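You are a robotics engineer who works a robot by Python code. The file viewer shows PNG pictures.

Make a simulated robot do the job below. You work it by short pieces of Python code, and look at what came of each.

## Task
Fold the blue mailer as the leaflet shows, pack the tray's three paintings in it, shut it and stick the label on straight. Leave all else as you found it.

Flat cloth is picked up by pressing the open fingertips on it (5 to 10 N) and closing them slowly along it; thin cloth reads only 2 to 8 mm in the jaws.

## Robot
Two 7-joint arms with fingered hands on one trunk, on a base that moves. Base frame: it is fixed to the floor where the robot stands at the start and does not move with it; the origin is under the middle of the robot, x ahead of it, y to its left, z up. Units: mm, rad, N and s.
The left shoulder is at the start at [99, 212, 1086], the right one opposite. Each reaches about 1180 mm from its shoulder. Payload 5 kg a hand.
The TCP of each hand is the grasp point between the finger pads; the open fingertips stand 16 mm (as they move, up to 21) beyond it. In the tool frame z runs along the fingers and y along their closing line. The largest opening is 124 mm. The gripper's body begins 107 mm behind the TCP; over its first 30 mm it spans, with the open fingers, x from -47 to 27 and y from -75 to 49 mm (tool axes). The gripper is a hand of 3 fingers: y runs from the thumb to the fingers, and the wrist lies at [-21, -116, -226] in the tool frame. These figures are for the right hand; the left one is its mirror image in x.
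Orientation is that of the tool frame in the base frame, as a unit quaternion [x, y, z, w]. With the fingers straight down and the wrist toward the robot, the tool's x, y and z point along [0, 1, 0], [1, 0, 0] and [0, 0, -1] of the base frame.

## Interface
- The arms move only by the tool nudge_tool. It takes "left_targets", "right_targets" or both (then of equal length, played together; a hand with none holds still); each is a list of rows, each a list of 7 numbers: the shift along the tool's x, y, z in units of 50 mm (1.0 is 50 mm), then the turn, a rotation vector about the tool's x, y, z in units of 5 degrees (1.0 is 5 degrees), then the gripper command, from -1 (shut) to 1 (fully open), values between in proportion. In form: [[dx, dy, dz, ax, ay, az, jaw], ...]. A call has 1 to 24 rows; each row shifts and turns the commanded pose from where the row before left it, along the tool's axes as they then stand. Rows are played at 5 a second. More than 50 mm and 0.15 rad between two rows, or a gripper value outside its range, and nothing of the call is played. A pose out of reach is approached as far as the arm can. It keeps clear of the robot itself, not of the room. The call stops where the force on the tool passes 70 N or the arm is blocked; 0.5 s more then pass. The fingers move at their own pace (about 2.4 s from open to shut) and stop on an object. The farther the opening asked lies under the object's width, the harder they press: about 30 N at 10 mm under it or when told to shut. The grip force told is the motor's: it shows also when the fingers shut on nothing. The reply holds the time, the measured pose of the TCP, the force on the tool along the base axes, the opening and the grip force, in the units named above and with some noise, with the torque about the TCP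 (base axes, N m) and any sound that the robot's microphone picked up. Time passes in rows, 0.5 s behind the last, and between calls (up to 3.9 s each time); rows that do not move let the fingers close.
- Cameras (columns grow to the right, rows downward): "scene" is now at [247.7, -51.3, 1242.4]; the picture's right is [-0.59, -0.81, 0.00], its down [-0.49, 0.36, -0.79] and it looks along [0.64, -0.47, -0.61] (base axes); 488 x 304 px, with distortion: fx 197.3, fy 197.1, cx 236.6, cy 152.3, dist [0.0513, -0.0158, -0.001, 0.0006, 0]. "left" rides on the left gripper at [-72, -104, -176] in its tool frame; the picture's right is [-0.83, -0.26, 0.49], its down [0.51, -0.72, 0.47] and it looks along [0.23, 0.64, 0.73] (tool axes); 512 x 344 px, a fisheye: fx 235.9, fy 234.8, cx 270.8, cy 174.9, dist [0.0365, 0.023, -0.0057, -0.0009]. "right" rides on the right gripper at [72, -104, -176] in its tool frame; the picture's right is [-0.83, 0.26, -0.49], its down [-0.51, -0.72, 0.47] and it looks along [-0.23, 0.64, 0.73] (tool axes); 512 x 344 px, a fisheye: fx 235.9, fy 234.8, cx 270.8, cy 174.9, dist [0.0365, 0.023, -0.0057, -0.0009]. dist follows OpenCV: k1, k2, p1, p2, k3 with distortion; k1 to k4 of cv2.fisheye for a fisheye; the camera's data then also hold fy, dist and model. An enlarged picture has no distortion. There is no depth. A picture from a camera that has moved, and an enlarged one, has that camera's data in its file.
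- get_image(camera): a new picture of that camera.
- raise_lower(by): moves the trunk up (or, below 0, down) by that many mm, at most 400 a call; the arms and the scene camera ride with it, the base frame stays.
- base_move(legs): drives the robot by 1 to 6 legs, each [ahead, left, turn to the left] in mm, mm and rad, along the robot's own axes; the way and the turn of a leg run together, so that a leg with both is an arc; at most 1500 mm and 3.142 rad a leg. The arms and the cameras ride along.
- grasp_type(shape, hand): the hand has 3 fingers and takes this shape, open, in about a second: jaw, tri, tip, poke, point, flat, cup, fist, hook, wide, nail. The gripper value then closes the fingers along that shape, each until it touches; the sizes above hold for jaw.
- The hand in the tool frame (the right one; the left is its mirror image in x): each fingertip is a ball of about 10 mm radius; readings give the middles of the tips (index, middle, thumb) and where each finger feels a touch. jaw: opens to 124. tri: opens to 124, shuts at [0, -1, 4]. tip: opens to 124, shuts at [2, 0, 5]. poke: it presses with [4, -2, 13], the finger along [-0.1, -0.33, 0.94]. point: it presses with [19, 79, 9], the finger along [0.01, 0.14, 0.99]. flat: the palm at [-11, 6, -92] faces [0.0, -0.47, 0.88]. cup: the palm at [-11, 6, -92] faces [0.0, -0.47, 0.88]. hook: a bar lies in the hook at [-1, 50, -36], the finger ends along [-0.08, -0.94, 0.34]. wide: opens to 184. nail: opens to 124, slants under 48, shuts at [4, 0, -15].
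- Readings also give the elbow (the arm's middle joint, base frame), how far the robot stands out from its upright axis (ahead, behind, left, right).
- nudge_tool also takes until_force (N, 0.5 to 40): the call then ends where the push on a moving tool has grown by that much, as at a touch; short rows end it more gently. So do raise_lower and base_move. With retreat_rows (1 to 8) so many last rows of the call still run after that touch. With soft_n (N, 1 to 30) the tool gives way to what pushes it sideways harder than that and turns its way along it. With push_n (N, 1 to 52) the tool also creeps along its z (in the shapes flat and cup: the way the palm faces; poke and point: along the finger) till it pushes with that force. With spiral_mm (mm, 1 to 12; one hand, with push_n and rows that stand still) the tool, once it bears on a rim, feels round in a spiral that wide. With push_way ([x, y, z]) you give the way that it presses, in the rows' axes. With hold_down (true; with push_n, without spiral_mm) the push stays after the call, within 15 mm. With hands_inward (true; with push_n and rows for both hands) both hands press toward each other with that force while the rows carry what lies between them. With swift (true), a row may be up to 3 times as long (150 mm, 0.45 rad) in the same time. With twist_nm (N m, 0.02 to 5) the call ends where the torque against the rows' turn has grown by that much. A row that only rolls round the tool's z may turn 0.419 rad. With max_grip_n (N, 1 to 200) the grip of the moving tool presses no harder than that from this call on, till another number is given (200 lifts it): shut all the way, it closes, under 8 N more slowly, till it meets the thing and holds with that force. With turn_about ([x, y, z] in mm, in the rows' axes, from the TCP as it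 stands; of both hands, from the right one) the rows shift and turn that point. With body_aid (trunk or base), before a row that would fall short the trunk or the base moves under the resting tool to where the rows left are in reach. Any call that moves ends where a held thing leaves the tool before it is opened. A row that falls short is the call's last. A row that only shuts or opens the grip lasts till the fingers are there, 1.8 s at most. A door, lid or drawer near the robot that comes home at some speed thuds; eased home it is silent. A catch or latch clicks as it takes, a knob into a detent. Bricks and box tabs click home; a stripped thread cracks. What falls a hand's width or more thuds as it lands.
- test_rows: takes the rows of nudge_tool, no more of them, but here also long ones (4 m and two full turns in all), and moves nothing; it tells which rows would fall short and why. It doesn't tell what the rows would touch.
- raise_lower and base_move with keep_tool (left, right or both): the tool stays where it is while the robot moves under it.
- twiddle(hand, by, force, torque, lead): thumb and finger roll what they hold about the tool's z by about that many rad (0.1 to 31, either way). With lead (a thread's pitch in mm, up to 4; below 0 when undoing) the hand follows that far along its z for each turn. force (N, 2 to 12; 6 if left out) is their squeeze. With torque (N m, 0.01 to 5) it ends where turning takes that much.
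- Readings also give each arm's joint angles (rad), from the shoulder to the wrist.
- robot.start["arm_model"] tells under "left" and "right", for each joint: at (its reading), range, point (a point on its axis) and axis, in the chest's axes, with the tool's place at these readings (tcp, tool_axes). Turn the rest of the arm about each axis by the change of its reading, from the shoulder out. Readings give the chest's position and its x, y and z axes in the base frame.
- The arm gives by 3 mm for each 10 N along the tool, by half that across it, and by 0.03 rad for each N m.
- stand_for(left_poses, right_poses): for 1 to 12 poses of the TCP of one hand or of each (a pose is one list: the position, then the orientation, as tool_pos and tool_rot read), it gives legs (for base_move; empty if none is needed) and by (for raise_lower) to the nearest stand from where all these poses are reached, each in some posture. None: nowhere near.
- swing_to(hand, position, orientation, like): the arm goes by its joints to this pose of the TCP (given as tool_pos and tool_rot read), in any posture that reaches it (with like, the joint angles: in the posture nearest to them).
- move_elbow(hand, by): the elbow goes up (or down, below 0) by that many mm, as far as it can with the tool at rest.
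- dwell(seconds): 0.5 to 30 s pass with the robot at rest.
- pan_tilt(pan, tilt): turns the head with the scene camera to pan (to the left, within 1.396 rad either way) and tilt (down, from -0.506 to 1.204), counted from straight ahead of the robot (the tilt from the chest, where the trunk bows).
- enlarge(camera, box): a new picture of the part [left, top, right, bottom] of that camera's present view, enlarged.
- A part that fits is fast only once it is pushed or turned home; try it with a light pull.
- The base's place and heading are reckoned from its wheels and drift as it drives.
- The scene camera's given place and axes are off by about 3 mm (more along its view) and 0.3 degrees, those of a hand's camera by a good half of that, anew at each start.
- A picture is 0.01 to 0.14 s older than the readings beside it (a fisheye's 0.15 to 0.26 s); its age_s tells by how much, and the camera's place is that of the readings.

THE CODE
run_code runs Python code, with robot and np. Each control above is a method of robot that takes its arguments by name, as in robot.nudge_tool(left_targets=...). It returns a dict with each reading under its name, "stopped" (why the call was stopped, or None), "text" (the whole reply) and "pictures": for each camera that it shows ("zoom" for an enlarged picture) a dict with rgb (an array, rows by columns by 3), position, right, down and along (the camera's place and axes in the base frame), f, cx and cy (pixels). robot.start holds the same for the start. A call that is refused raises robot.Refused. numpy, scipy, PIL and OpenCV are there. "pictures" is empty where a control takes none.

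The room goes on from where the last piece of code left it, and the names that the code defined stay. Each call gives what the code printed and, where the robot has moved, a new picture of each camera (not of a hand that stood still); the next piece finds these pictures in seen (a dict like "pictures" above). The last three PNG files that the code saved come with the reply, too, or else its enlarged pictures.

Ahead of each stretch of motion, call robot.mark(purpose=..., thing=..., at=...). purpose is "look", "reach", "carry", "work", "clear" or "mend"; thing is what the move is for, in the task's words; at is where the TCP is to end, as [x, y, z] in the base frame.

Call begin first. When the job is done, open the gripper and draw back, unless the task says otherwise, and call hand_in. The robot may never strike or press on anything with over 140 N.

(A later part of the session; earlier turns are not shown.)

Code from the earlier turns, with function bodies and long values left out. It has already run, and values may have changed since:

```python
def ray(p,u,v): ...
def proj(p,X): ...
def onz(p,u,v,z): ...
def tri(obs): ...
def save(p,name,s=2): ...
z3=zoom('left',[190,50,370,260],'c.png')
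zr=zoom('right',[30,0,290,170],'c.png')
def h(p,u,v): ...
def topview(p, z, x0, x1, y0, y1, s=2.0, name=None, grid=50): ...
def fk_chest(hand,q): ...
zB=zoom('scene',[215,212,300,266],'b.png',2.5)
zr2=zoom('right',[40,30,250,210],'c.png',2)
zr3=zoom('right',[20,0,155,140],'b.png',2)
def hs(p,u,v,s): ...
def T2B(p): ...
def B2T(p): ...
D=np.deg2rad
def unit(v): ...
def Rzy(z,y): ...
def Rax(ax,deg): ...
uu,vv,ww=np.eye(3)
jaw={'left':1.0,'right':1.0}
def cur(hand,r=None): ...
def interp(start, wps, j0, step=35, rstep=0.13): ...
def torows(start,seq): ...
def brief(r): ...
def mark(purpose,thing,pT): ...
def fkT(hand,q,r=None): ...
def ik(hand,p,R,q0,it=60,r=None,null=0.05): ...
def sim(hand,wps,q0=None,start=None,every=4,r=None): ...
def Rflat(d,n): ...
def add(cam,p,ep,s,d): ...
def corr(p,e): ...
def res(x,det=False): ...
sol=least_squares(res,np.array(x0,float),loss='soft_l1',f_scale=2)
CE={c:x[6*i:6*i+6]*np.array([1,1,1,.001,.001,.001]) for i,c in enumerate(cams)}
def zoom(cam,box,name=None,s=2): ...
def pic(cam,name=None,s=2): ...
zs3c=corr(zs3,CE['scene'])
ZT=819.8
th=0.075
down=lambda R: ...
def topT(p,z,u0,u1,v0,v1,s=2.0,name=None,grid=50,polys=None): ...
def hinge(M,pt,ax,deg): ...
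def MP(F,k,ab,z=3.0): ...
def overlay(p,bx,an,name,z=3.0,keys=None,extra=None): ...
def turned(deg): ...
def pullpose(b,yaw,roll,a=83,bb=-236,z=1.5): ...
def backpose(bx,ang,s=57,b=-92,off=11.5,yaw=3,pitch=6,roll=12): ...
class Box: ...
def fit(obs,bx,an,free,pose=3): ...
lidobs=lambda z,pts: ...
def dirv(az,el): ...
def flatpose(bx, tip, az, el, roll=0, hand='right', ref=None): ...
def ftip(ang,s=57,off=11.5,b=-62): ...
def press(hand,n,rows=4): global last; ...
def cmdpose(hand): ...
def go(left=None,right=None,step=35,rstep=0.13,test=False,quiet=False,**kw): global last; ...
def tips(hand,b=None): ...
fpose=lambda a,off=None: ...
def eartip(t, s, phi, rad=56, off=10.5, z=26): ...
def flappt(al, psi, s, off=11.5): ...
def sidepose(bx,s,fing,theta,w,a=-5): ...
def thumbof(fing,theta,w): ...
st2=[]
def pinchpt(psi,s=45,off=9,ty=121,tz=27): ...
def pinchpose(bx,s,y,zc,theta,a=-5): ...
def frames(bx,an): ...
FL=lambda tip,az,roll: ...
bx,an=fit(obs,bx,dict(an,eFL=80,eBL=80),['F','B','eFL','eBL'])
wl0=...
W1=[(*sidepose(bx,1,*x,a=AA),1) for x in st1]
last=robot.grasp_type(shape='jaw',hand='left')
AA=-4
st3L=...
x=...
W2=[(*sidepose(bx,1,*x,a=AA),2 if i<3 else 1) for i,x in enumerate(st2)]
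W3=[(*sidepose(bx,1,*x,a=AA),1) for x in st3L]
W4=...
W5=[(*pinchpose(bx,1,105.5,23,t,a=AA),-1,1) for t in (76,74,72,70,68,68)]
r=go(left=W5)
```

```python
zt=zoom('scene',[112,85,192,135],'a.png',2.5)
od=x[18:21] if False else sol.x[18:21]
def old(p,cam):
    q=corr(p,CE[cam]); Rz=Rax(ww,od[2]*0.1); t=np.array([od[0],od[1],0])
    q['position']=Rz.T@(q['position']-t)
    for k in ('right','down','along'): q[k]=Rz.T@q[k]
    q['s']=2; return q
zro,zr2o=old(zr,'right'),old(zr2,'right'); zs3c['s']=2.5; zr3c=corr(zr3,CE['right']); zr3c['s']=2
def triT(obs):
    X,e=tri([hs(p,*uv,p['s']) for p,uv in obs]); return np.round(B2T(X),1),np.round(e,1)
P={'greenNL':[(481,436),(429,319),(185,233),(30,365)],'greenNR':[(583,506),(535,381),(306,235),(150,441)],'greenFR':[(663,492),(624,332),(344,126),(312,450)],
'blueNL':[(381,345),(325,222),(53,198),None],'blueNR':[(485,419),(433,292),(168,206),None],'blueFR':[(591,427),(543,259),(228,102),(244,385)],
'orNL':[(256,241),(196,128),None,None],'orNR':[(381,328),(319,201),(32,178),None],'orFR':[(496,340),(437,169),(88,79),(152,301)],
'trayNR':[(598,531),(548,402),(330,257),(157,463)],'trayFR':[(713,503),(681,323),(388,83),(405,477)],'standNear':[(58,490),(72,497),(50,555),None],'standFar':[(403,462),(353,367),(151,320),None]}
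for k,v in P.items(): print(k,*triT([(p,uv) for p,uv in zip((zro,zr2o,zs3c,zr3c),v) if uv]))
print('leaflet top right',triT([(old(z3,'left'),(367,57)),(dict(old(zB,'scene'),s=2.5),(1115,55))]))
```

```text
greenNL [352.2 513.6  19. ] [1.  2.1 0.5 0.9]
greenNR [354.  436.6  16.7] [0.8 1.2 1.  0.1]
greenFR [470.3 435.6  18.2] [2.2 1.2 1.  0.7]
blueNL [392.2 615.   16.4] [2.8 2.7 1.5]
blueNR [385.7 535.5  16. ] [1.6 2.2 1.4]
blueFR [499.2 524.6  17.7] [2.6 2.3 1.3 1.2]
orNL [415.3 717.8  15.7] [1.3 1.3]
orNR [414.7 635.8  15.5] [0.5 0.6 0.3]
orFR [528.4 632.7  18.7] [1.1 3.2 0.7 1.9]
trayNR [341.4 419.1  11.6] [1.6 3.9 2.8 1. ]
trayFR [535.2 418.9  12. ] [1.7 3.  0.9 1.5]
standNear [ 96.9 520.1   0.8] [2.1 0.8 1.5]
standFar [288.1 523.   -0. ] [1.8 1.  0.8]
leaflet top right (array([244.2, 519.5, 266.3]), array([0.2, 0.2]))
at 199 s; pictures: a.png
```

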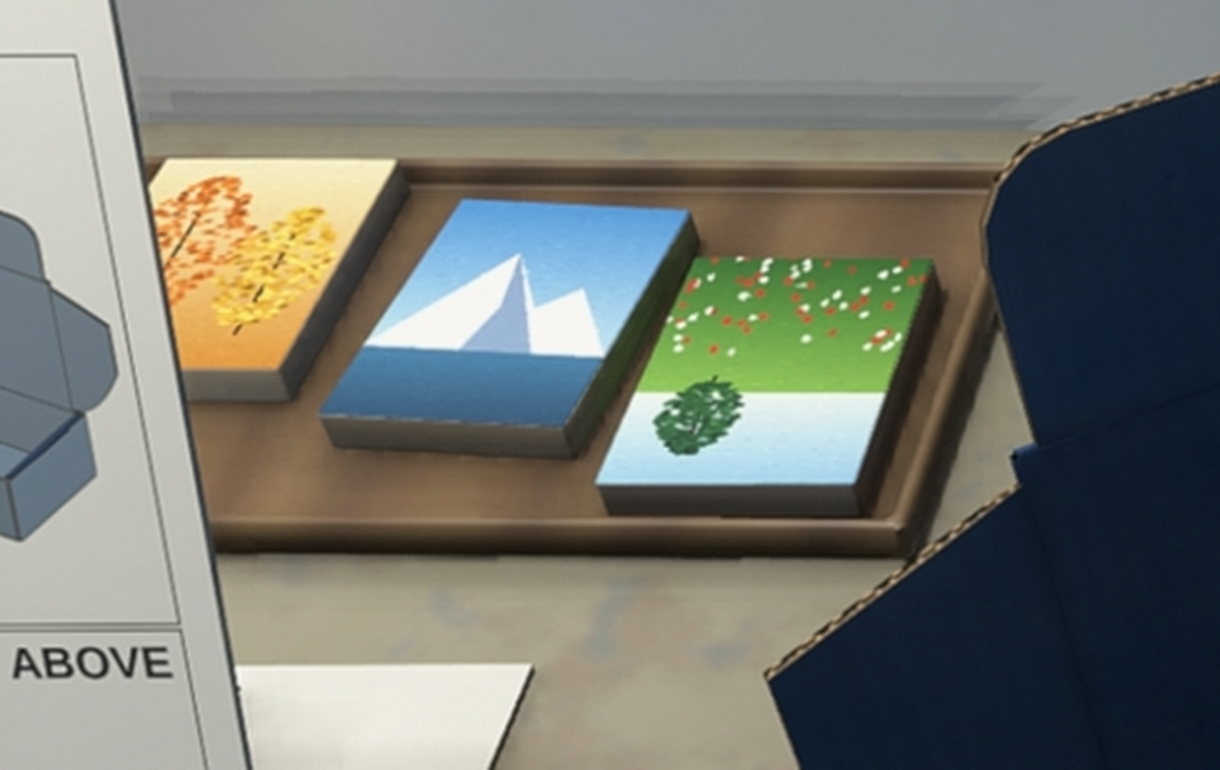

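```python
bF=Box(125,160,-3)
pl,Rl=cur('left'); gp=bx.inv(pl); pr,Rr=cur('right')
Rpk=Rax(vv,-5)@Rzy(-ww,vv)
Rpark=Rax(ww,-20)@Rpk
wr=[(pr+[0,0,45],None,None,2),(pr+[-20,-15,120],None,None,2),((-40,10,220),Rax(ww,10)@Rpk,1,4),((-150,-60,330),Rpark,1,6)]
wl=[(*pinchpose(bx,1,105.5,22,t,a=AA),-1,1) for t in (71,75,79,83,87,91)]
gp=bx.inv(wl[-1][0]); gR=bx.R.T@wl[-1][1]
for t in np.linspace(0,1,10)[1:]:
    s=t*t*(3-2*t)*0.4+t*0.6
    b=Box(*(bx.c+(bF.c-bx.c)*s)[:2],bx.deg+(bF.deg-bx.deg)*s); wl.append((*b.W(gp,gR),-1,1))
wl+=[wl[-1]]
go(left=wl,right=wr,test=True)
mark('carry','blue mailer',wl[-1][0])
r=go(left=wl,right=wr)
z=zoom('scene',[150,80,300,200],'a.png',2.5)
```

```text
16 rows: every row is in reach
t=203.1 stopped=None
 l p=[125.1 264.7  25.6] z=[ 0.  0. -1.] y=[-0.06 -1.   -0.  ] F=[-0.1  0.6 -0.4] w=10.7 g=30.3 q=[ 1.16  0.6  -0.7   1.52  1.44 -1.47 -1.05]
 r p=[-154.7  -55.3  327.6] z=[ 0.1  -0.05 -0.99] y=[ 0.34  0.94 -0.02] F=[-0.8  0.6 -0.3] w=117.5 g=0.1 q=[ 1.17  0.99 -0.31  2.51  1.61 -1.59  0.  ]
  | left_touch: [[-8.8, 7.2, 3.4], [14.9, 6.3, 3.2], [-0.5, -2.7, 2.7]]
  | left joints allow a turn about the tool's z of: [2.269, -3.316]
  | right joints allow a turn about the tool's z of: [0.0, -3.491]
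at 204 s; pictures: scene, right, left, a.png
```

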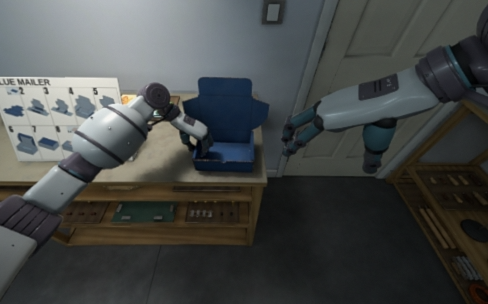

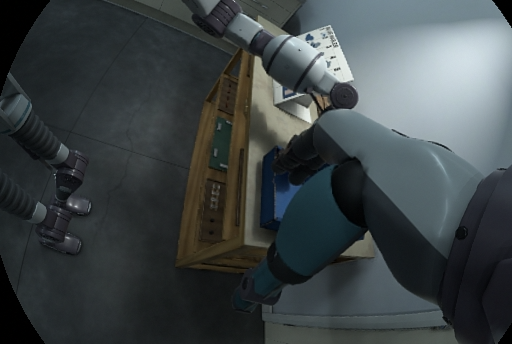

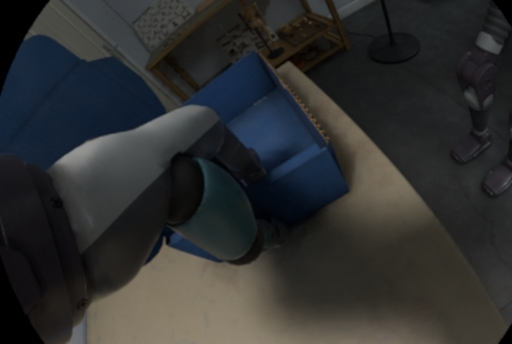

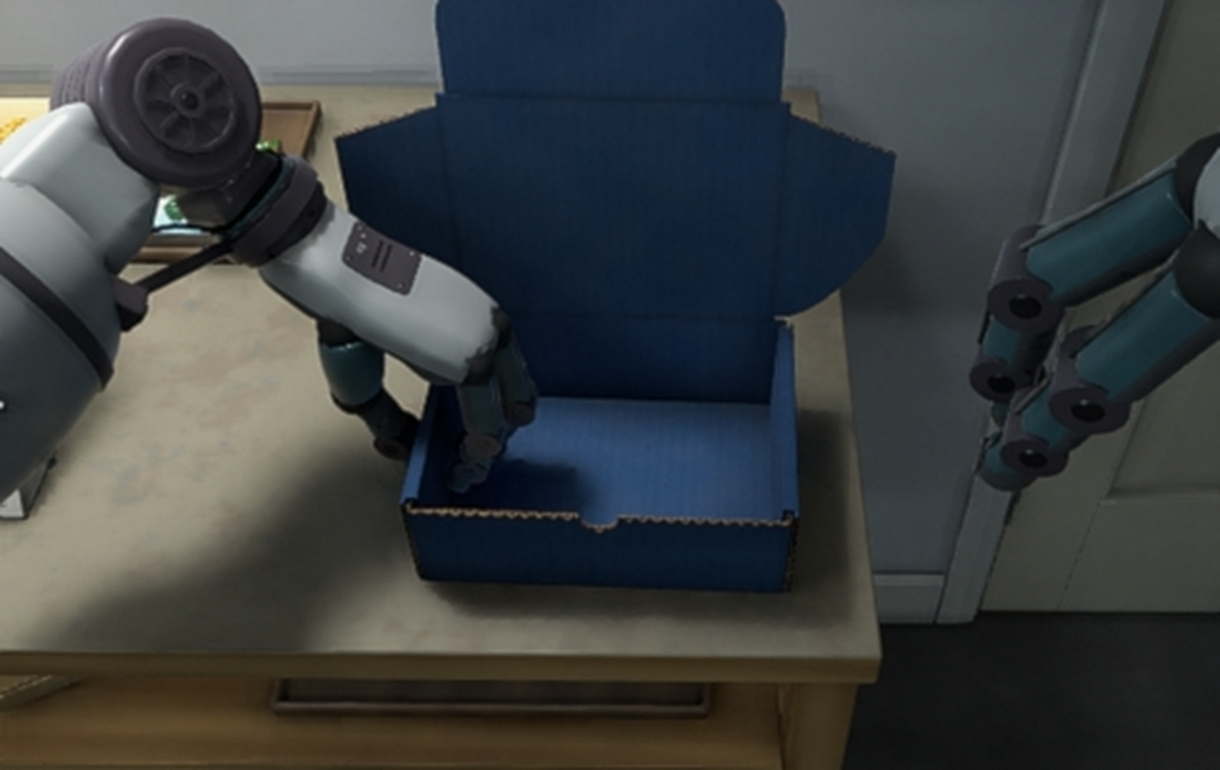

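```python
pl,Rl=cur('left')
mark('clear','blue mailer',pl+[0,0,20])
r=go(left=[(pl,Rl,-1+30/62,2),(pl+[0,0,15],Rl,-1+50/62,2)])
zl_=zoom('left',[200,50,330,180],'b.png',2)
z=zoom('scene',[185,130,265,180],'a.png',2.5)
```

```text
t=206.3 stopped=None
 l p=[125.  265.   41.7] z=[ 0.  0. -1.] y=[-0.06 -1.   -0.  ] F=[ 0.3 -1.   0.9] w=46.4 g=0.1 q=[ 1.17  0.6  -0.7   1.53  1.45 -1.49 -1.04]
 r p=[-154.6  -55.3  327.5] z=[ 0.1  -0.05 -0.99] y=[ 0.34  0.94 -0.02] F=[-0.5  0.5 -0.3] w=117.5 g=0.0 q=[ 1.17  0.99 -0.31  2.51  1.61 -1.59  0.  ]
  | left joints allow a turn about the tool's z of: [2.269, -2.443]
at 208 s; pictures: scene, left, b.png, a.png
```

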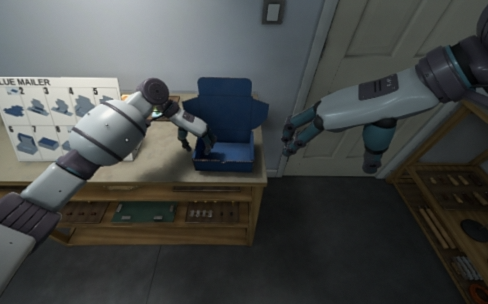

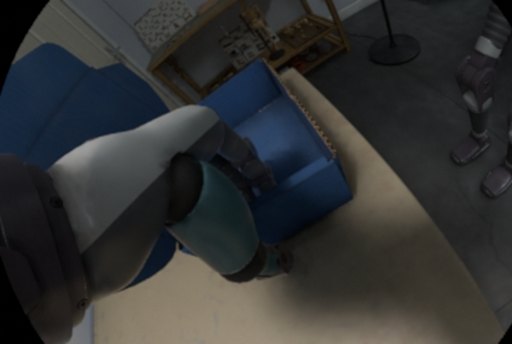

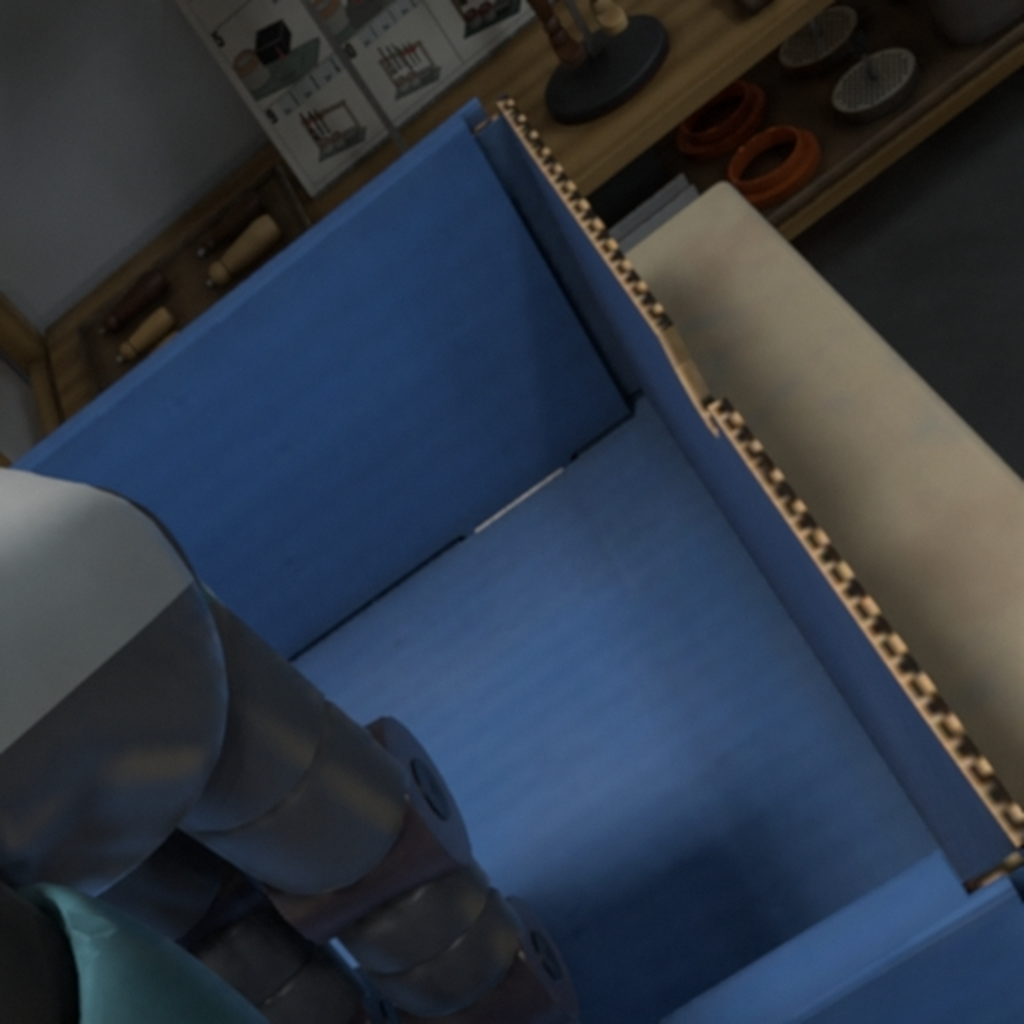

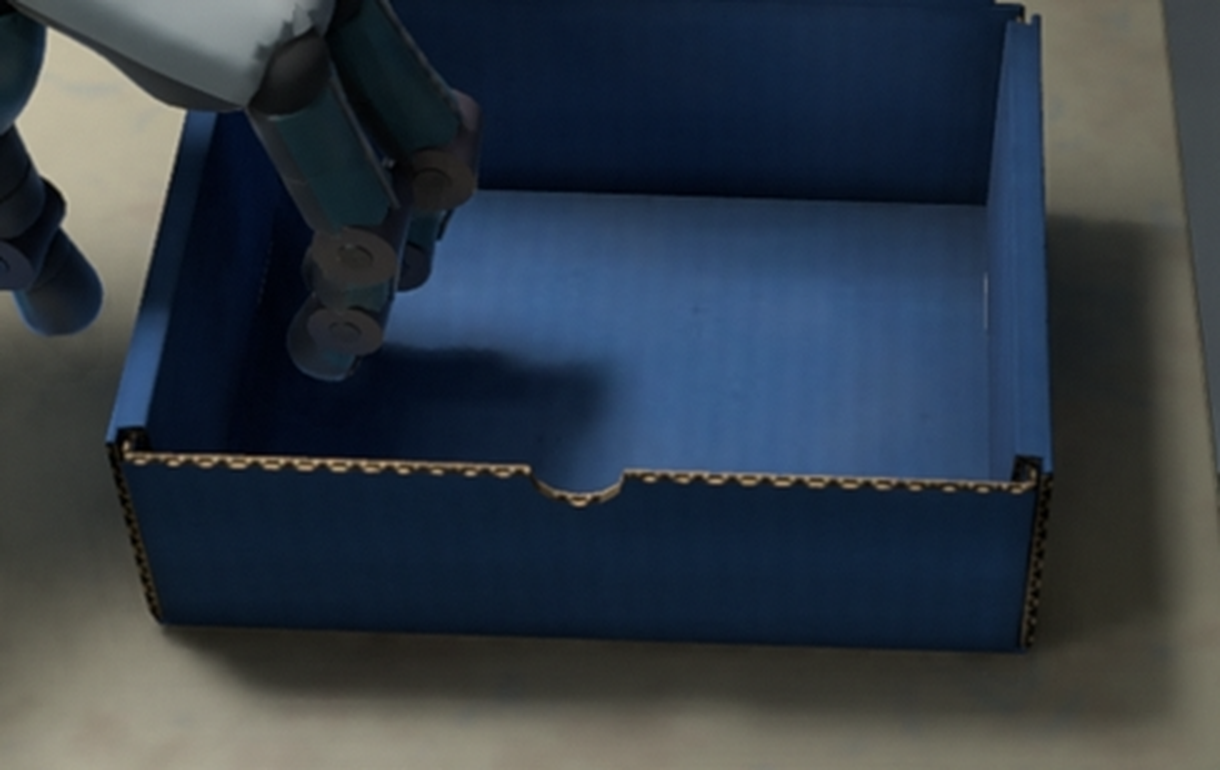

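```python
an=dict(F=87,B=87,lid=-1,R=90,Rr=90,Ri=90,L=90,Lr=90,Li=90,eFR=90,eBR=90,eFL=90,eBL=90)
obs=[(z,(124,456),'F',(-146.6,105.5),1.5),(z,(1035,487),'F',(-146.6,-105.5),1.5),(z,(530,469),'F',(-146.6,11),1.5),(z,(625,472),'F',(-146.6,-11),1.5),(z,(163,624),'base',(-78,106),0),(z,(1024,650),'base',(-78,-106),0),(z,(986,302),'base',(40.6,-99),3),(zl_,(503,101),'F',(-146.6,-105.5),1.5),(zl_,(519,501),'base',(-40.6,-99),3),(zl_,(672,326),'F',(-146.6,-11),1.5),(zl_,(717,402),'F',(-146.6,11),1.5)]
bx,an=fit(obs,Box(125,160,-2),an,['F'])
pl,Rl=cur('left'); print(tips('left',bx))
Rp=Rzy(-ww,-vv); fy=np.mean([t[1] for t in last['left_fingertips'][:2]])
Pp=lambda zz:bx.W((-3,103.5+fy,zz),Rp)
mark('work','blue mailer',Pp(89)[0])
r=go(left=[(pl+[0,0,40],Rl,None,1),(*bx.W((-3,112,98),Rp),None,1),(*Pp(97),None,1)],quiet=True)
r=go(left=[(*Pp(78),None,5)],until_force=18)
print(tips('left',bx))
```

```text
box 123.9 157.6 -1.88 [] {'F': 86.4} res [  2.   1.   2.  -4.   3.  -1.   3.  -1.   9.   3.  -4.   2.   2. -11.   4.   2.   6.  -2.   1.   8.   7.   3.]
[[-12.   73.6  36.1]
 [ 11.6  73.5  36.1]
 [ -1.8 142.5  38.1]]
t=211.5 stopped=stopped in row 5 (left hand): the force on the tool changed by as much as was asked; the commanded pose now lies on the row's line, as far along as the tool got
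 l p=[126.3 295.9  89.6] z=[ 0.   -0.02 -1.  ] y=[-0.03 -1.    0.02] F=[0.7 0.5 5.9] w=48.9 g=0.1 q=[ 1.19  0.65 -0.64  1.56  1.5  -1.53 -1.  ]
 r p=[-154.4  -54.4  327.8] z=[ 0.1  -0.05 -0.99] y=[ 0.34  0.94 -0.02] F=[-0.9 -0.   0. ] w=117.5 g=0.1 q=[ 1.17  0.99 -0.31  2.51  1.61 -1.59  0.  ]
  | left_touch: [-, [10.5, 31.4, 16.1], -]
  | left joints allow a turn about the tool's z of: [2.269, -2.443]
  | heard: click, click
  | stopped in row 5 (left hand): the force on the tool changed by as much as was asked; the commanded pose now lies on the row's line, as far along as the tool got
[[-10.2 103.2  85.6]
 [ 12.8 104.7  84.7]
 [ -2.5 173.6  85.2]]
at 212 s; pictures: scene, left
```

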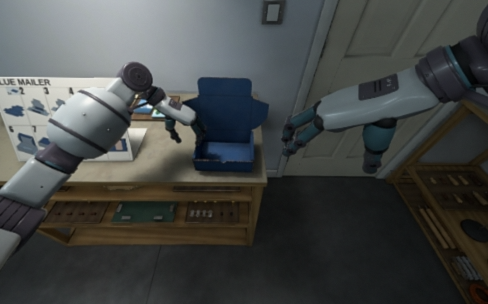

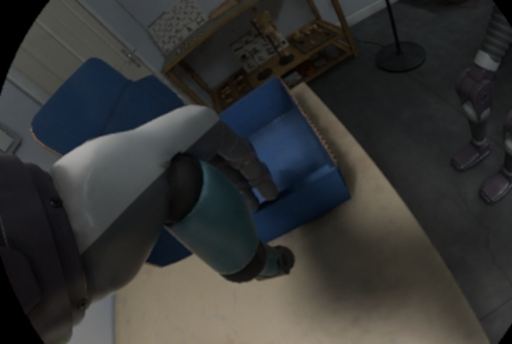

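```python
pl,Rl=cur('left')
r=robot.nudge_tool(left_targets=[[0,0,0,0,0,0,jaw['left']]]*6,push_n=26); last=r; brief(r); print(tips('left',bx))
r=go(left=[(*Pp(94),None,2)])
r=go(left=[(*Pp(80),None,4)],until_force=16); print(tips('left',bx))
```

```text
t=215.4 stopped=None
 l p=[125.  294.4  88.5] z=[ 0.01 -0.02 -1.  ] y=[-0.03 -1.    0.02] F=[-0.8 -1.1 25.7] w=50.5 g=0.1 q=[ 1.18  0.65 -0.64  1.57  1.5  -1.52 -1.02]
 r p=[-155.7  -54.1  327.8] z=[ 0.1  -0.05 -0.99] y=[ 0.34  0.94 -0.01] F=[ 0.5  0.8 -0.1] w=117.5 g=0.0 q=[ 1.17  0.99 -0.31  2.51  1.61 -1.59  0.  ]
  | left_mean force: [-0.16, -0.15, 21.18]
  | left_touch: [-, [9.8, 30.7, 14.9], -]
  | right_mean force: [-0.08, -0.05, 0.0]
  | left joints allow a turn about the tool's z of: [2.269, -2.443]
[[-11.  100.6  84.8]
 [ 12.2 104.3  86.7]
 [ -3.6 172.   83.9]]
t=216.6 stopped=None
 l p=[125.4 296.3  92. ] z=[-0.01  0.01 -1.  ] y=[-0.03 -1.   -0.01] F=[-1.4  3.3  8.5] w=48.7 g=0.0 q=[ 1.2   0.64 -0.65  1.56  1.49 -1.55 -0.99]
 r p=[-153.9  -54.3  329.1] z=[ 0.1  -0.05 -0.99] y=[ 0.34  0.94 -0.02] F=[-0.1  0.6 -0.3] w=117.5 g=0.0 q=[ 1.17  0.99 -0.31  2.51  1.61 -1.59  0.  ]
  | left_touch: [-, [12.9, 34.8, 18.0], -]
  | left joints allow a turn about the tool's z of: [2.269, -2.269]
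t=217.9 stopped=None
 l p=[125.1 293.2  88.1] z=[-0. -0. -1.] y=[-0.03 -1.    0.  ] F=[ 1.6 -0.8 19.3] w=51.3 g=0.1 q=[ 1.19  0.64 -0.65  1.56  1.49 -1.54 -1.  ]
 r p=[-155.1  -55.5  328.6] z=[ 0.1  -0.05 -0.99] y=[ 0.34  0.94 -0.01] F=[ 0.8 -1.4  0.5] w=117.5 g=0.0 q=[ 1.17  0.99 -0.31  2.51  1.61 -1.59  0.  ]
  | left_touch: [-, [11.2, 31.0, 14.1], -]
  | left joints allow a turn about the tool's z of: [2.269, -2.443]
[[-11.  100.6  82.5]
 [ 13.7 102.   85. ]
 [ -3.5 171.   84.2]]
at 218 s; pictures: scene
```

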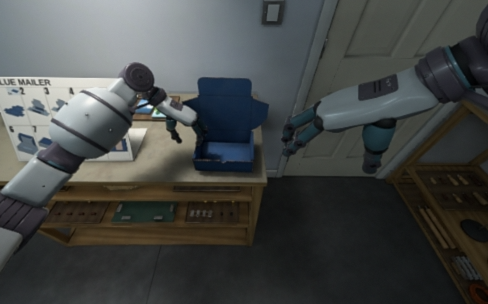

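```python
Pp=lambda zz,b=104.5:bx.W((-3,b+fy,zz),Rp)
r=go(left=[(*Pp(101),None,2)])
r=go(left=[(*Pp(82),None,4)],until_force=16); print(tips('left',bx))
mark('work','blue mailer',Pp(89,-104.5)[0])
r=go(left=[(*Pp(106),None,1),(*Pp(108,-80),None,5),(*Pp(98,-104.5),None,2)])
r=go(left=[(*Pp(82,-104.5),None,4)],until_force=16); print(tips('left',bx))
```

```text
t=221.0 stopped=None
 l p=[126.6 295.8  97. ] z=[-0.01  0.02 -1.  ] y=[-0.03 -1.   -0.02] F=[-0.5 -0.7 -0.3] w=51.3 g=0.1 q=[ 1.21  0.64 -0.65  1.56  1.49 -1.56 -0.98]
 r p=[-152.7  -55.5  328. ] z=[ 0.1  -0.05 -0.99] y=[ 0.34  0.94 -0.01] F=[ 0.1  0.3 -0.7] w=117.5 g=0.0 q=[ 1.17  0.99 -0.31  2.51  1.61 -1.59  0.  ]
  | left joints allow a turn about the tool's z of: [2.269, -2.269]
t=222.3 stopped=None
 l p=[124.3 294.6  87.9] z=[ 0.01 -0.   -1.  ] y=[-0.04 -1.    0.  ] F=[ 2.8 -1.2 12.1] w=50.9 g=0.2 q=[ 1.19  0.65 -0.64  1.57  1.49 -1.54 -1.01]
 r p=[-154.9  -55.3  328.2] z=[ 0.1  -0.05 -0.99] y=[ 0.34  0.94 -0.01] F=[ 0.6 -0.1  0.9] w=117.5 g=0.0 q=[ 1.17  0.99 -0.31  2.51  1.61 -1.59  0.  ]
  | left_touch: [-, [9.4, 29.7, 14.2], -]
  | left joints allow a turn about the tool's z of: [2.269, -2.443]
[[-12.  102.   82.3]
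 [ 12.2 103.6  85.8]
 [ -4.2 172.4  84. ]]
t=224.6 stopped=None
 l p=[119.2  89.6  93.9] z=[-0.    0.01 -1.  ] y=[-0.04 -1.   -0.01] F=[-0.5  0.  -0.3] w=50.3 g=0.1 q=[ 1.27  0.38 -0.8   1.57  1.32 -1.48 -0.75]
 r p=[-153.3  -55.7  328.4] z=[ 0.1  -0.05 -0.99] y=[ 0.34  0.94 -0.02] F=[ 0.2 -0.2 -0.4] w=117.5 g=0.0 q=[ 1.17  0.99 -0.31  2.51  1.61 -1.59  0.  ]
  | left joints allow a turn about the tool's z of: [2.443, -2.094]
t=226.2 stopped=None
 l p=[119.1  85.9  88.8] z=[ 0.   -0.02 -1.  ] y=[-0.03 -1.    0.02] F=[-1.1  2.4 10.9] w=50.0 g=0.2 q=[ 1.25  0.38 -0.79  1.57  1.32 -1.45 -0.76]
 r p=[-155.7  -53.9  327.4] z=[ 0.1  -0.05 -0.99] y=[ 0.34  0.94 -0.02] F=[ 0.1 -0.1  0.4] w=117.5 g=0.1 q=[ 1.17  0.99 -0.31  2.51  1.61 -1.59  0.  ]
  | left_touch: [-, [10.0, 28.9, 13.2], -]
  | left joints allow a turn about the tool's z of: [2.443, -2.094]
[[ -10.  -106.9   83.8]
 [  13.6 -103.9   86.4]
 [  -3.   -36.5   84.3]]
at 226 s; pictures: scene, left
```

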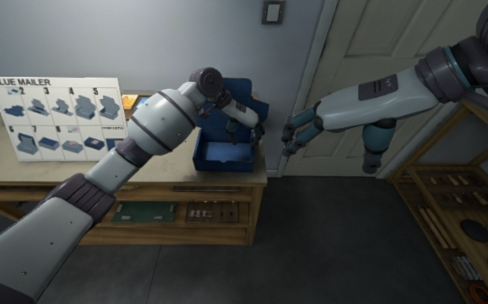

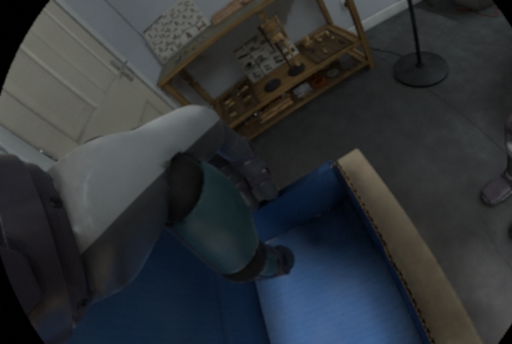

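```python
r=robot.nudge_tool(left_targets=[[0,0,0,0,0,0,jaw['left']]]*5,push_n=25); last=r; brief(r)
pl,Rl=cur('left')
RparkL=Rax(ww,35)@Rax(vv,-25)@Rzy(-ww,-vv)
wl=[(pl+[0,0,30],Rl,None,1),(pl+[-60,60,60],Rl,None,2),((-170,430,150),RparkL,1,10)]
go(left=wl,test=True)
mark('clear','blue mailer',wl[-1][0])
r=go(left=wl,step=45)
z=zoom('scene',[150,70,300,200],'a.png',2.5)
zt=zoom('scene',[112,85,192,135],'b.png',2.5)
```

```text
t=229.8 stopped=None
 l p=[117.9  85.2  88. ] z=[-0.   -0.04 -1.  ] y=[-0.02 -1.    0.04] F=[ 0.8  0.9 23.6] w=50.1 g=0.0 q=[ 1.25  0.38 -0.78  1.56  1.33 -1.44 -0.77]
 r p=[-156.4  -54.4  327.9] z=[ 0.1  -0.05 -0.99] y=[ 0.34  0.94 -0.02] F=[0.2 0.6 0. ] w=117.5 g=0.2 q=[ 1.17  0.99 -0.31  2.51  1.61 -1.59  0.  ]
  | left_mean force: [0.68, 0.95, 22.61]
  | left_touch: [[-13.2, 35.9, 15.9], [10.2, 33.9, 16.8], -]
  | right_mean force: [0.13, -0.12, -0.12]
  | left joints allow a turn about the tool's z of: [2.443, -2.094]
13 rows: left hand would fall short: row 11, 12, 13 (row 11: joint 4 at its end (1 is at the shoulder); short by 22.0 mm and 0.052 rad; the last pose is in reach with the trunk moved by -400.0 mm; with body_aid the robot looks for a place from which the rows are in reach)
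t=233.6 stopped=None
 l p=[-108.2  353.7  152.5] z=[ 0.27  0.17 -0.95] y=[ 0.42 -0.91 -0.05] F=[-0.  -0.3  0.4] w=110.1 g=0.1 q=[ 0.62  1.22 -0.33  2.51  1.08 -1.14 -0.23]
 r p=[-153.4  -55.7  327.3] z=[ 0.1  -0.05 -0.99] y=[ 0.34  0.94 -0.02] F=[ 0.9  0.  -0.6] w=117.5 g=0.0 q=[ 1.17  0.99 -0.31  2.51  1.61 -1.59  0.  ]
  | left hand out of reach, approached as far as the arm can: row 11 (row 11: joint 4 at its end (1 is at the shoulder); short by 23.0 mm and 0.052 rad)
  | left joints allow a turn about the tool's z of: [3.84, 0.0]
at 235 s; pictures: scene, left, a.png, b.png
```

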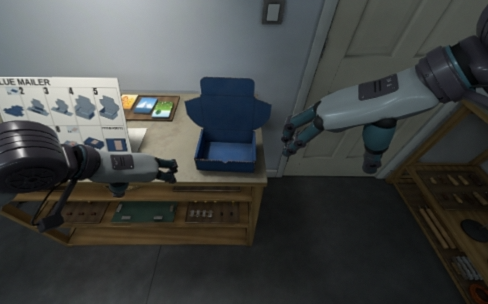

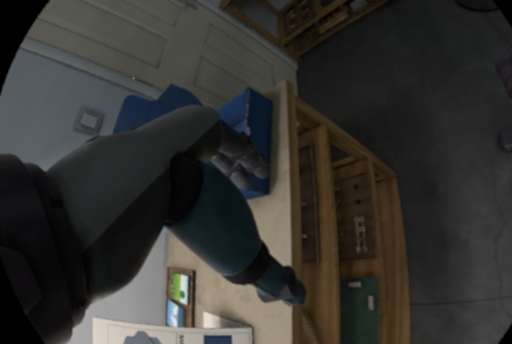

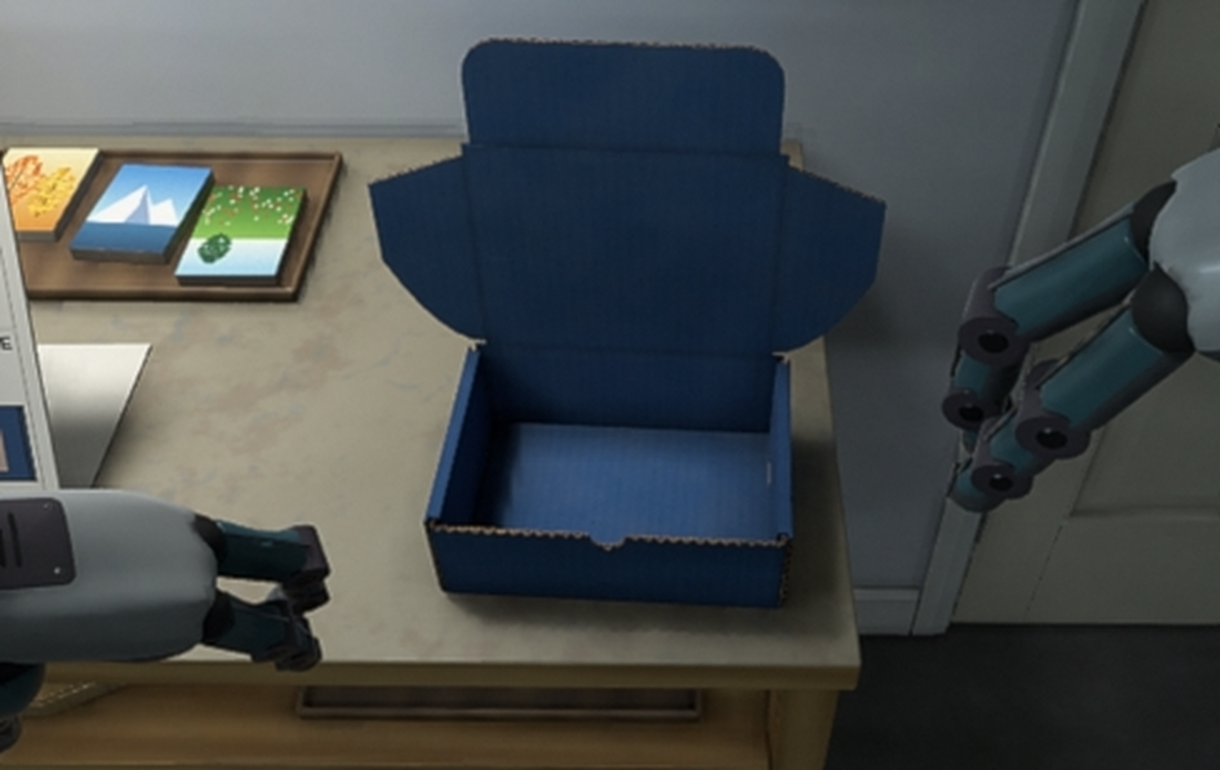

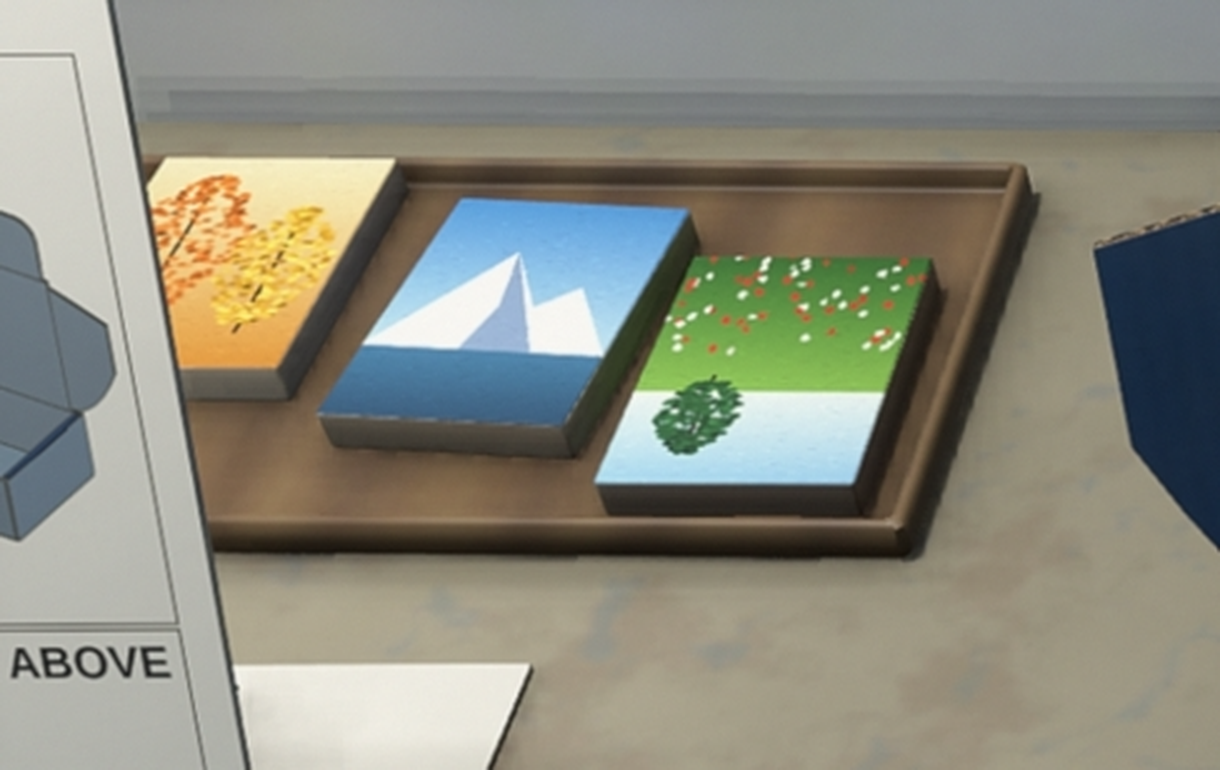

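```python
def PT(p,uv,zz): return B2T(onz(*hs(p,*uv,p['s']),ZT+zz))
ZP=18.5
PC={'green':[(595,483),(854,484),(931,258),(694,256)],'blue':[(319,413),(566,426),(691,209),(462,198)],'orange':[None,(275,369),(394,158),(166,157)]}
for k,v in PC.items(): print(k,[np.round(PT(zt,uv,ZP)[:2],1) for uv in v if uv])
for nm,top,bot in (('blueNR',(566,426),(575,457)),('orNR',(275,369),(288,399))):
    X=PT(zt,top,ZP); print(nm,[ (zz,np.round(PT(zt,bot,zz)[:2]-X[:2],1)) for zz in (0,3,6)])
LM={'corner':PT(z,(859,664),0),'standFar':PT(zt,(531,664),1.5),'trayNR':PT(zt,(900,524),12),'trayFR':PT(zt,(1025,167),12)}; print(LM)
obs=[(z,(432,526),'F',(-146.6,105.5),1.5),(z,(786,542),'F',(-146.6,-105.5),1.5),(z,(590,535),'F',(-146.6,11),1.5),(z,(626,537),'F',(-146.6,-11),1.5),(z,(444,592),'base',(-78,106),0),(z,(781,606),'base',(-78,-106),0)]+lidobs(z,[(885,204),(369,186),None,None,None,None,(462,145),(788,155)])
bx,an=fit(obs,bx,an,['F','lid'])
def fake(u,v,deg):
    r0=dict(last); x0,y0,h0=last['robot x, y, heading']; X=T2B((u,v,0)); h=th+D(deg); Rz=Rax(ww,np.degrees(h-h0))
    r0['chest position']=Rz@(np.array(last['chest position'])-[x0,y0,0])+[X[0],X[1],0]; r0['chest axes']=(Rz@np.array(last['chest axes']).T).T
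    return r0
def legs_to(u,v,deg):
    x0,y0,h0=last['robot x, y, heading']; X=T2B((u,v,0)); d=Rax(ww,-np.degrees(h0))@np.array([X[0]-x0,X[1]-y0,0]); return d[:2],th+D(deg)-h0
print(B2T([*last['robot x, y, heading'][:2],ZT]),legs_to(-400,400,20))
rf=fake(-400,400,20); q=np.array(last['right_joint angles']); p0,R0,pp,_=fkT('right',q,rf); print(p0,pp[1])
_=sim('right',[((330,450,250),Rpk),((465,680,100),Rpk),((465,680,20),Rpk),((465,680,100),Rpk),((400,470,170),Rpk),((120,380,170),Rpk),((126,160,150),Rpk),((126,160,22),Rpk),((126,160,150),Rpk),((120,380,170),Rpk),((405,480,120),Rpk),((405,480,20),Rpk)],q0=q,start=(p0,R0),r=rf,every=3)
```

```text
green [array([351.9, 514.6]), array([351.9, 434.8]), array([471.1, 436.3]), array([471.8, 515.6])]
blue [array([386.3, 611.4]), array([380.1, 531.8]), array([499.1, 523.7]), array([505.2, 603.4])]
orange [array([409. , 633.3]), array([529.3, 634.5]), array([529.4, 713.5])]
blueNR [(0, array([8.1, 5.5])), (3, array([4.3, 3.4])), (6, array([0.4, 1.3]))]
orNR [(0, array([8.9, 6.2])), (3, array([4.9, 3.7])), (6, array([0.9, 1.1]))]
{'corner': array([0.027, 1.16 , 0.   ]), 'standFar': array([287.851, 520.989,   1.5  ]), 'trayNR': array([340.689, 419.821,  12.   ]), 'trayFR': array([535.168, 418.458,  12.   ])}
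box 125.8 150.3 -2.93 [] {'F': 85.6, 'lid': -1.9} res [-1.  1. -0.  1. -1. -1.  0. -1.  5.  0. -3.  1.  0. -3. -0. -2.  1.  2. -2.  2.]
[-588.991  115.853    0.   ] (array([189.843, 283.579]), np.float64(0.3460658503988659))
[ 68.39  387.708 327.59 ] [-273.792  221.835  460.023]
2 [181. 414. 294.] q [ 1.26  1.   -0.55  2.25  1.54 -1.45 -0.21] err 0.0 0.00 elbow [ 73. -70. 303.] wrist [179. 301. 522.]
5 [293. 441. 261.] q [ 1.37  0.92 -0.7   1.95  1.51 -1.39 -0.41] err 0.0 0.00 elbow [104. -30. 304.] wrist [293. 326. 488.]
8 [369. 516. 207.] q [ 1.44  0.74 -0.84  1.68  1.43 -1.32 -0.52] err 0.0 0.00 elbow [141.  49. 290.] wrist [370. 400. 434.]
11 [426. 614. 143.] q [ 1.49  0.52 -0.94  1.36  1.36 -1.23 -0.62] err 0.0 0.00 elbow [165. 154. 279.] wrist [428. 498. 369.]
14 [465. 680.  60.] q [ 1.5   0.34 -0.98  1.04  1.35 -1.12 -0.78] err 0.0 0.00 elbow [164. 241. 265.] wrist [467. 564. 287.]
17 [465. 680. 100.] q [ 1.54  0.35 -0.98  1.08  1.36 -1.16 -0.74] err 0.0 0.00 elbow [171. 237. 282.] wrist [467. 564. 327.]
20 [432. 575. 135.] q [ 1.48  0.59 -0.95  1.39  1.41 -1.22 -0.66] err 0.0 0.00 elbow [160. 121. 281.] wrist [434. 459. 362.]
23 [400. 470. 170.] q [ 1.44  0.82 -0.9   1.61  1.51 -1.24 -0.64] err 0.0 0.00 elbow [130.  18. 299.] wrist [402. 354. 397.]
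26 [280. 431. 170.] q [ 1.32  1.02 -0.89  1.98  1.5  -1.17 -0.46] err 0.0 0.00 elbow [ 78. -68. 310.] wrist [282. 316. 397.]
29 [160. 393. 170.] q [ 1.22  1.22 -0.87  2.3   1.46 -1.06 -0.29] err 0.0 0.00 elbow [  20. -140.  345.] wrist [162. 277. 397.]
32 [122. 292. 162.] q [ 1.08  1.56 -0.86  2.39  1.65 -0.82 -0.52] err 0.0 0.00 elbow [ -75. -215.  450.] wrist [124. 176. 389.]
35 [126. 160. 150.] q [ 1.1   1.86 -1.06  2.29  2.09 -0.69 -1.11] err 0.0 0.00 elbow [-166. -236.  554.] wrist [128.  44. 377.]
38 [126. 160.  22.] q [ 1.    1.71 -1.21  2.19  1.94 -0.51 -1.17] err 0.0 0.00 elbow [-118. -231.  494.] wrist [128.  44. 249.]
41 [126. 160. 150.] q [ 1.17  1.85 -1.11  2.29  2.07 -0.71 -1.09] err 0.0 0.00 elbow [-169. -239.  545.] wrist [128.  44. 377.]
44 [122. 292. 162.] q [ 1.11  1.56 -0.9   2.39  1.65 -0.82 -0.52] err 0.0 0.00 elbow [ -75. -215.  450.] wrist [124. 176. 389.]
47 [161. 394. 163.] q [ 1.21  1.22 -0.88  2.29  1.45 -1.05 -0.3 ] err 0.0 0.00 elbow [  20. -139.  343.] wrist [162. 278. 389.]
50 [283. 437. 141.] q [ 1.3   1.01 -0.92  1.96  1.47 -1.13 -0.47] err 0.0 0.00 elbow [ 77. -64. 301.] wrist [284. 321. 368.]
53 [405. 480. 120.] q [ 1.41  0.8  -0.95  1.56  1.5  -1.17 -0.68] err 0.0 0.00 elbow [128.  25. 285.] wrist [407. 364. 347.]
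56 [405. 480.  20.] q [ 1.31  0.76 -0.98  1.48  1.46 -1.06 -0.77] err 0.0 0.00 elbow [112.  33. 247.] wrist [407. 364. 247.]
at 235 s; pictures: none, as the robot has not moved
```

```python
def arcleg(u,v,deg):
    d,t=legs_to(u,v,deg)
    if abs(t)<1e-3: return [float(d[0]),float(d[1]),0.0]
    M=np.array([[np.sin(t),-(1-np.cos(t))],[1-np.cos(t),np.sin(t)]])/t; a=np.linalg.solve(M,d); return [float(a[0]),float(a[1]),float(t)]
leg=arcleg(-405,400,20); print(leg, B2T(last['right_elbow']),B2T(last['left_elbow']))
mark('reach','paintings',(60,388,327))
last=robot.base_move(legs=[leg]); brief(last)
last=robot.pan_tilt(pan=-0.5,tilt=0.9)
print(B2T([*last['robot x, y, heading'][:2],ZT]),np.degrees(last['robot x, y, heading'][2]-th),B2T(last['right_elbow']))
```

```text
[232.06515820028326, 248.7738343904025, 0.3460658503988659] [-317.182 -488.111  287.4  ] [-466.099  773.092  293.5  ]
t=238.7 stopped=None
 l p=[-23.  789.  152.3] z=[ 0.2   0.25 -0.95] y=[ 0.7  -0.72 -0.04] F=[0.2 0.6 0. ] w=110.1 g=0.1 q=[ 0.62  1.22 -0.33  2.51  1.08 -1.14 -0.23]
 r p=[ 67.1 386.7 328.4] z=[ 0.11 -0.02 -0.99] y=[ 0.02  1.   -0.02] F=[ 0.2  0.4 -0.2] w=117.5 g=0.1 q=[ 1.17  0.99 -0.31  2.51  1.61 -1.59  0.  ]
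[-405.685  405.332    0.   ] 18.793015680291003 [ 49.142 -75.801 285.3  ]
at 241 s; pictures: scene, right, left
```

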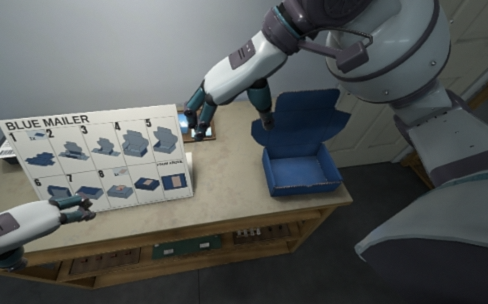

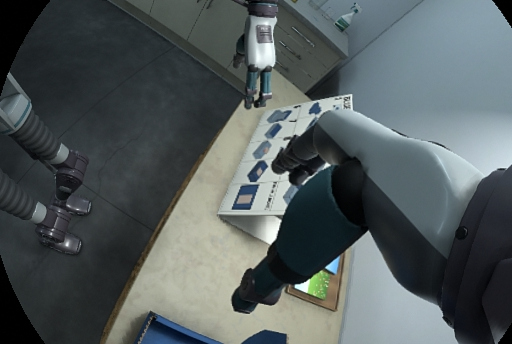

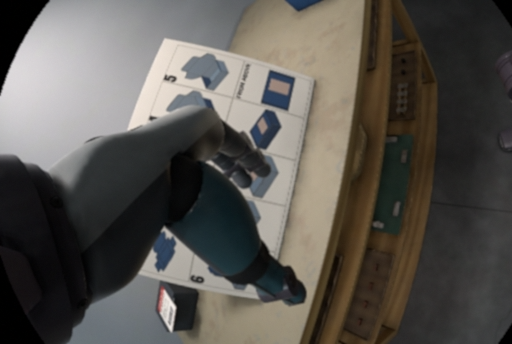

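```python
z=zoom('scene',[245,120,365,220],'a.png',2.5)
zt=zoom('scene',[150,100,260,205],'b.png',2.5)
zr_=zoom('right',[270,235,365,325],'c.png',2)
```

```text
at 244 s; pictures: a.png, b.png, c.png
```

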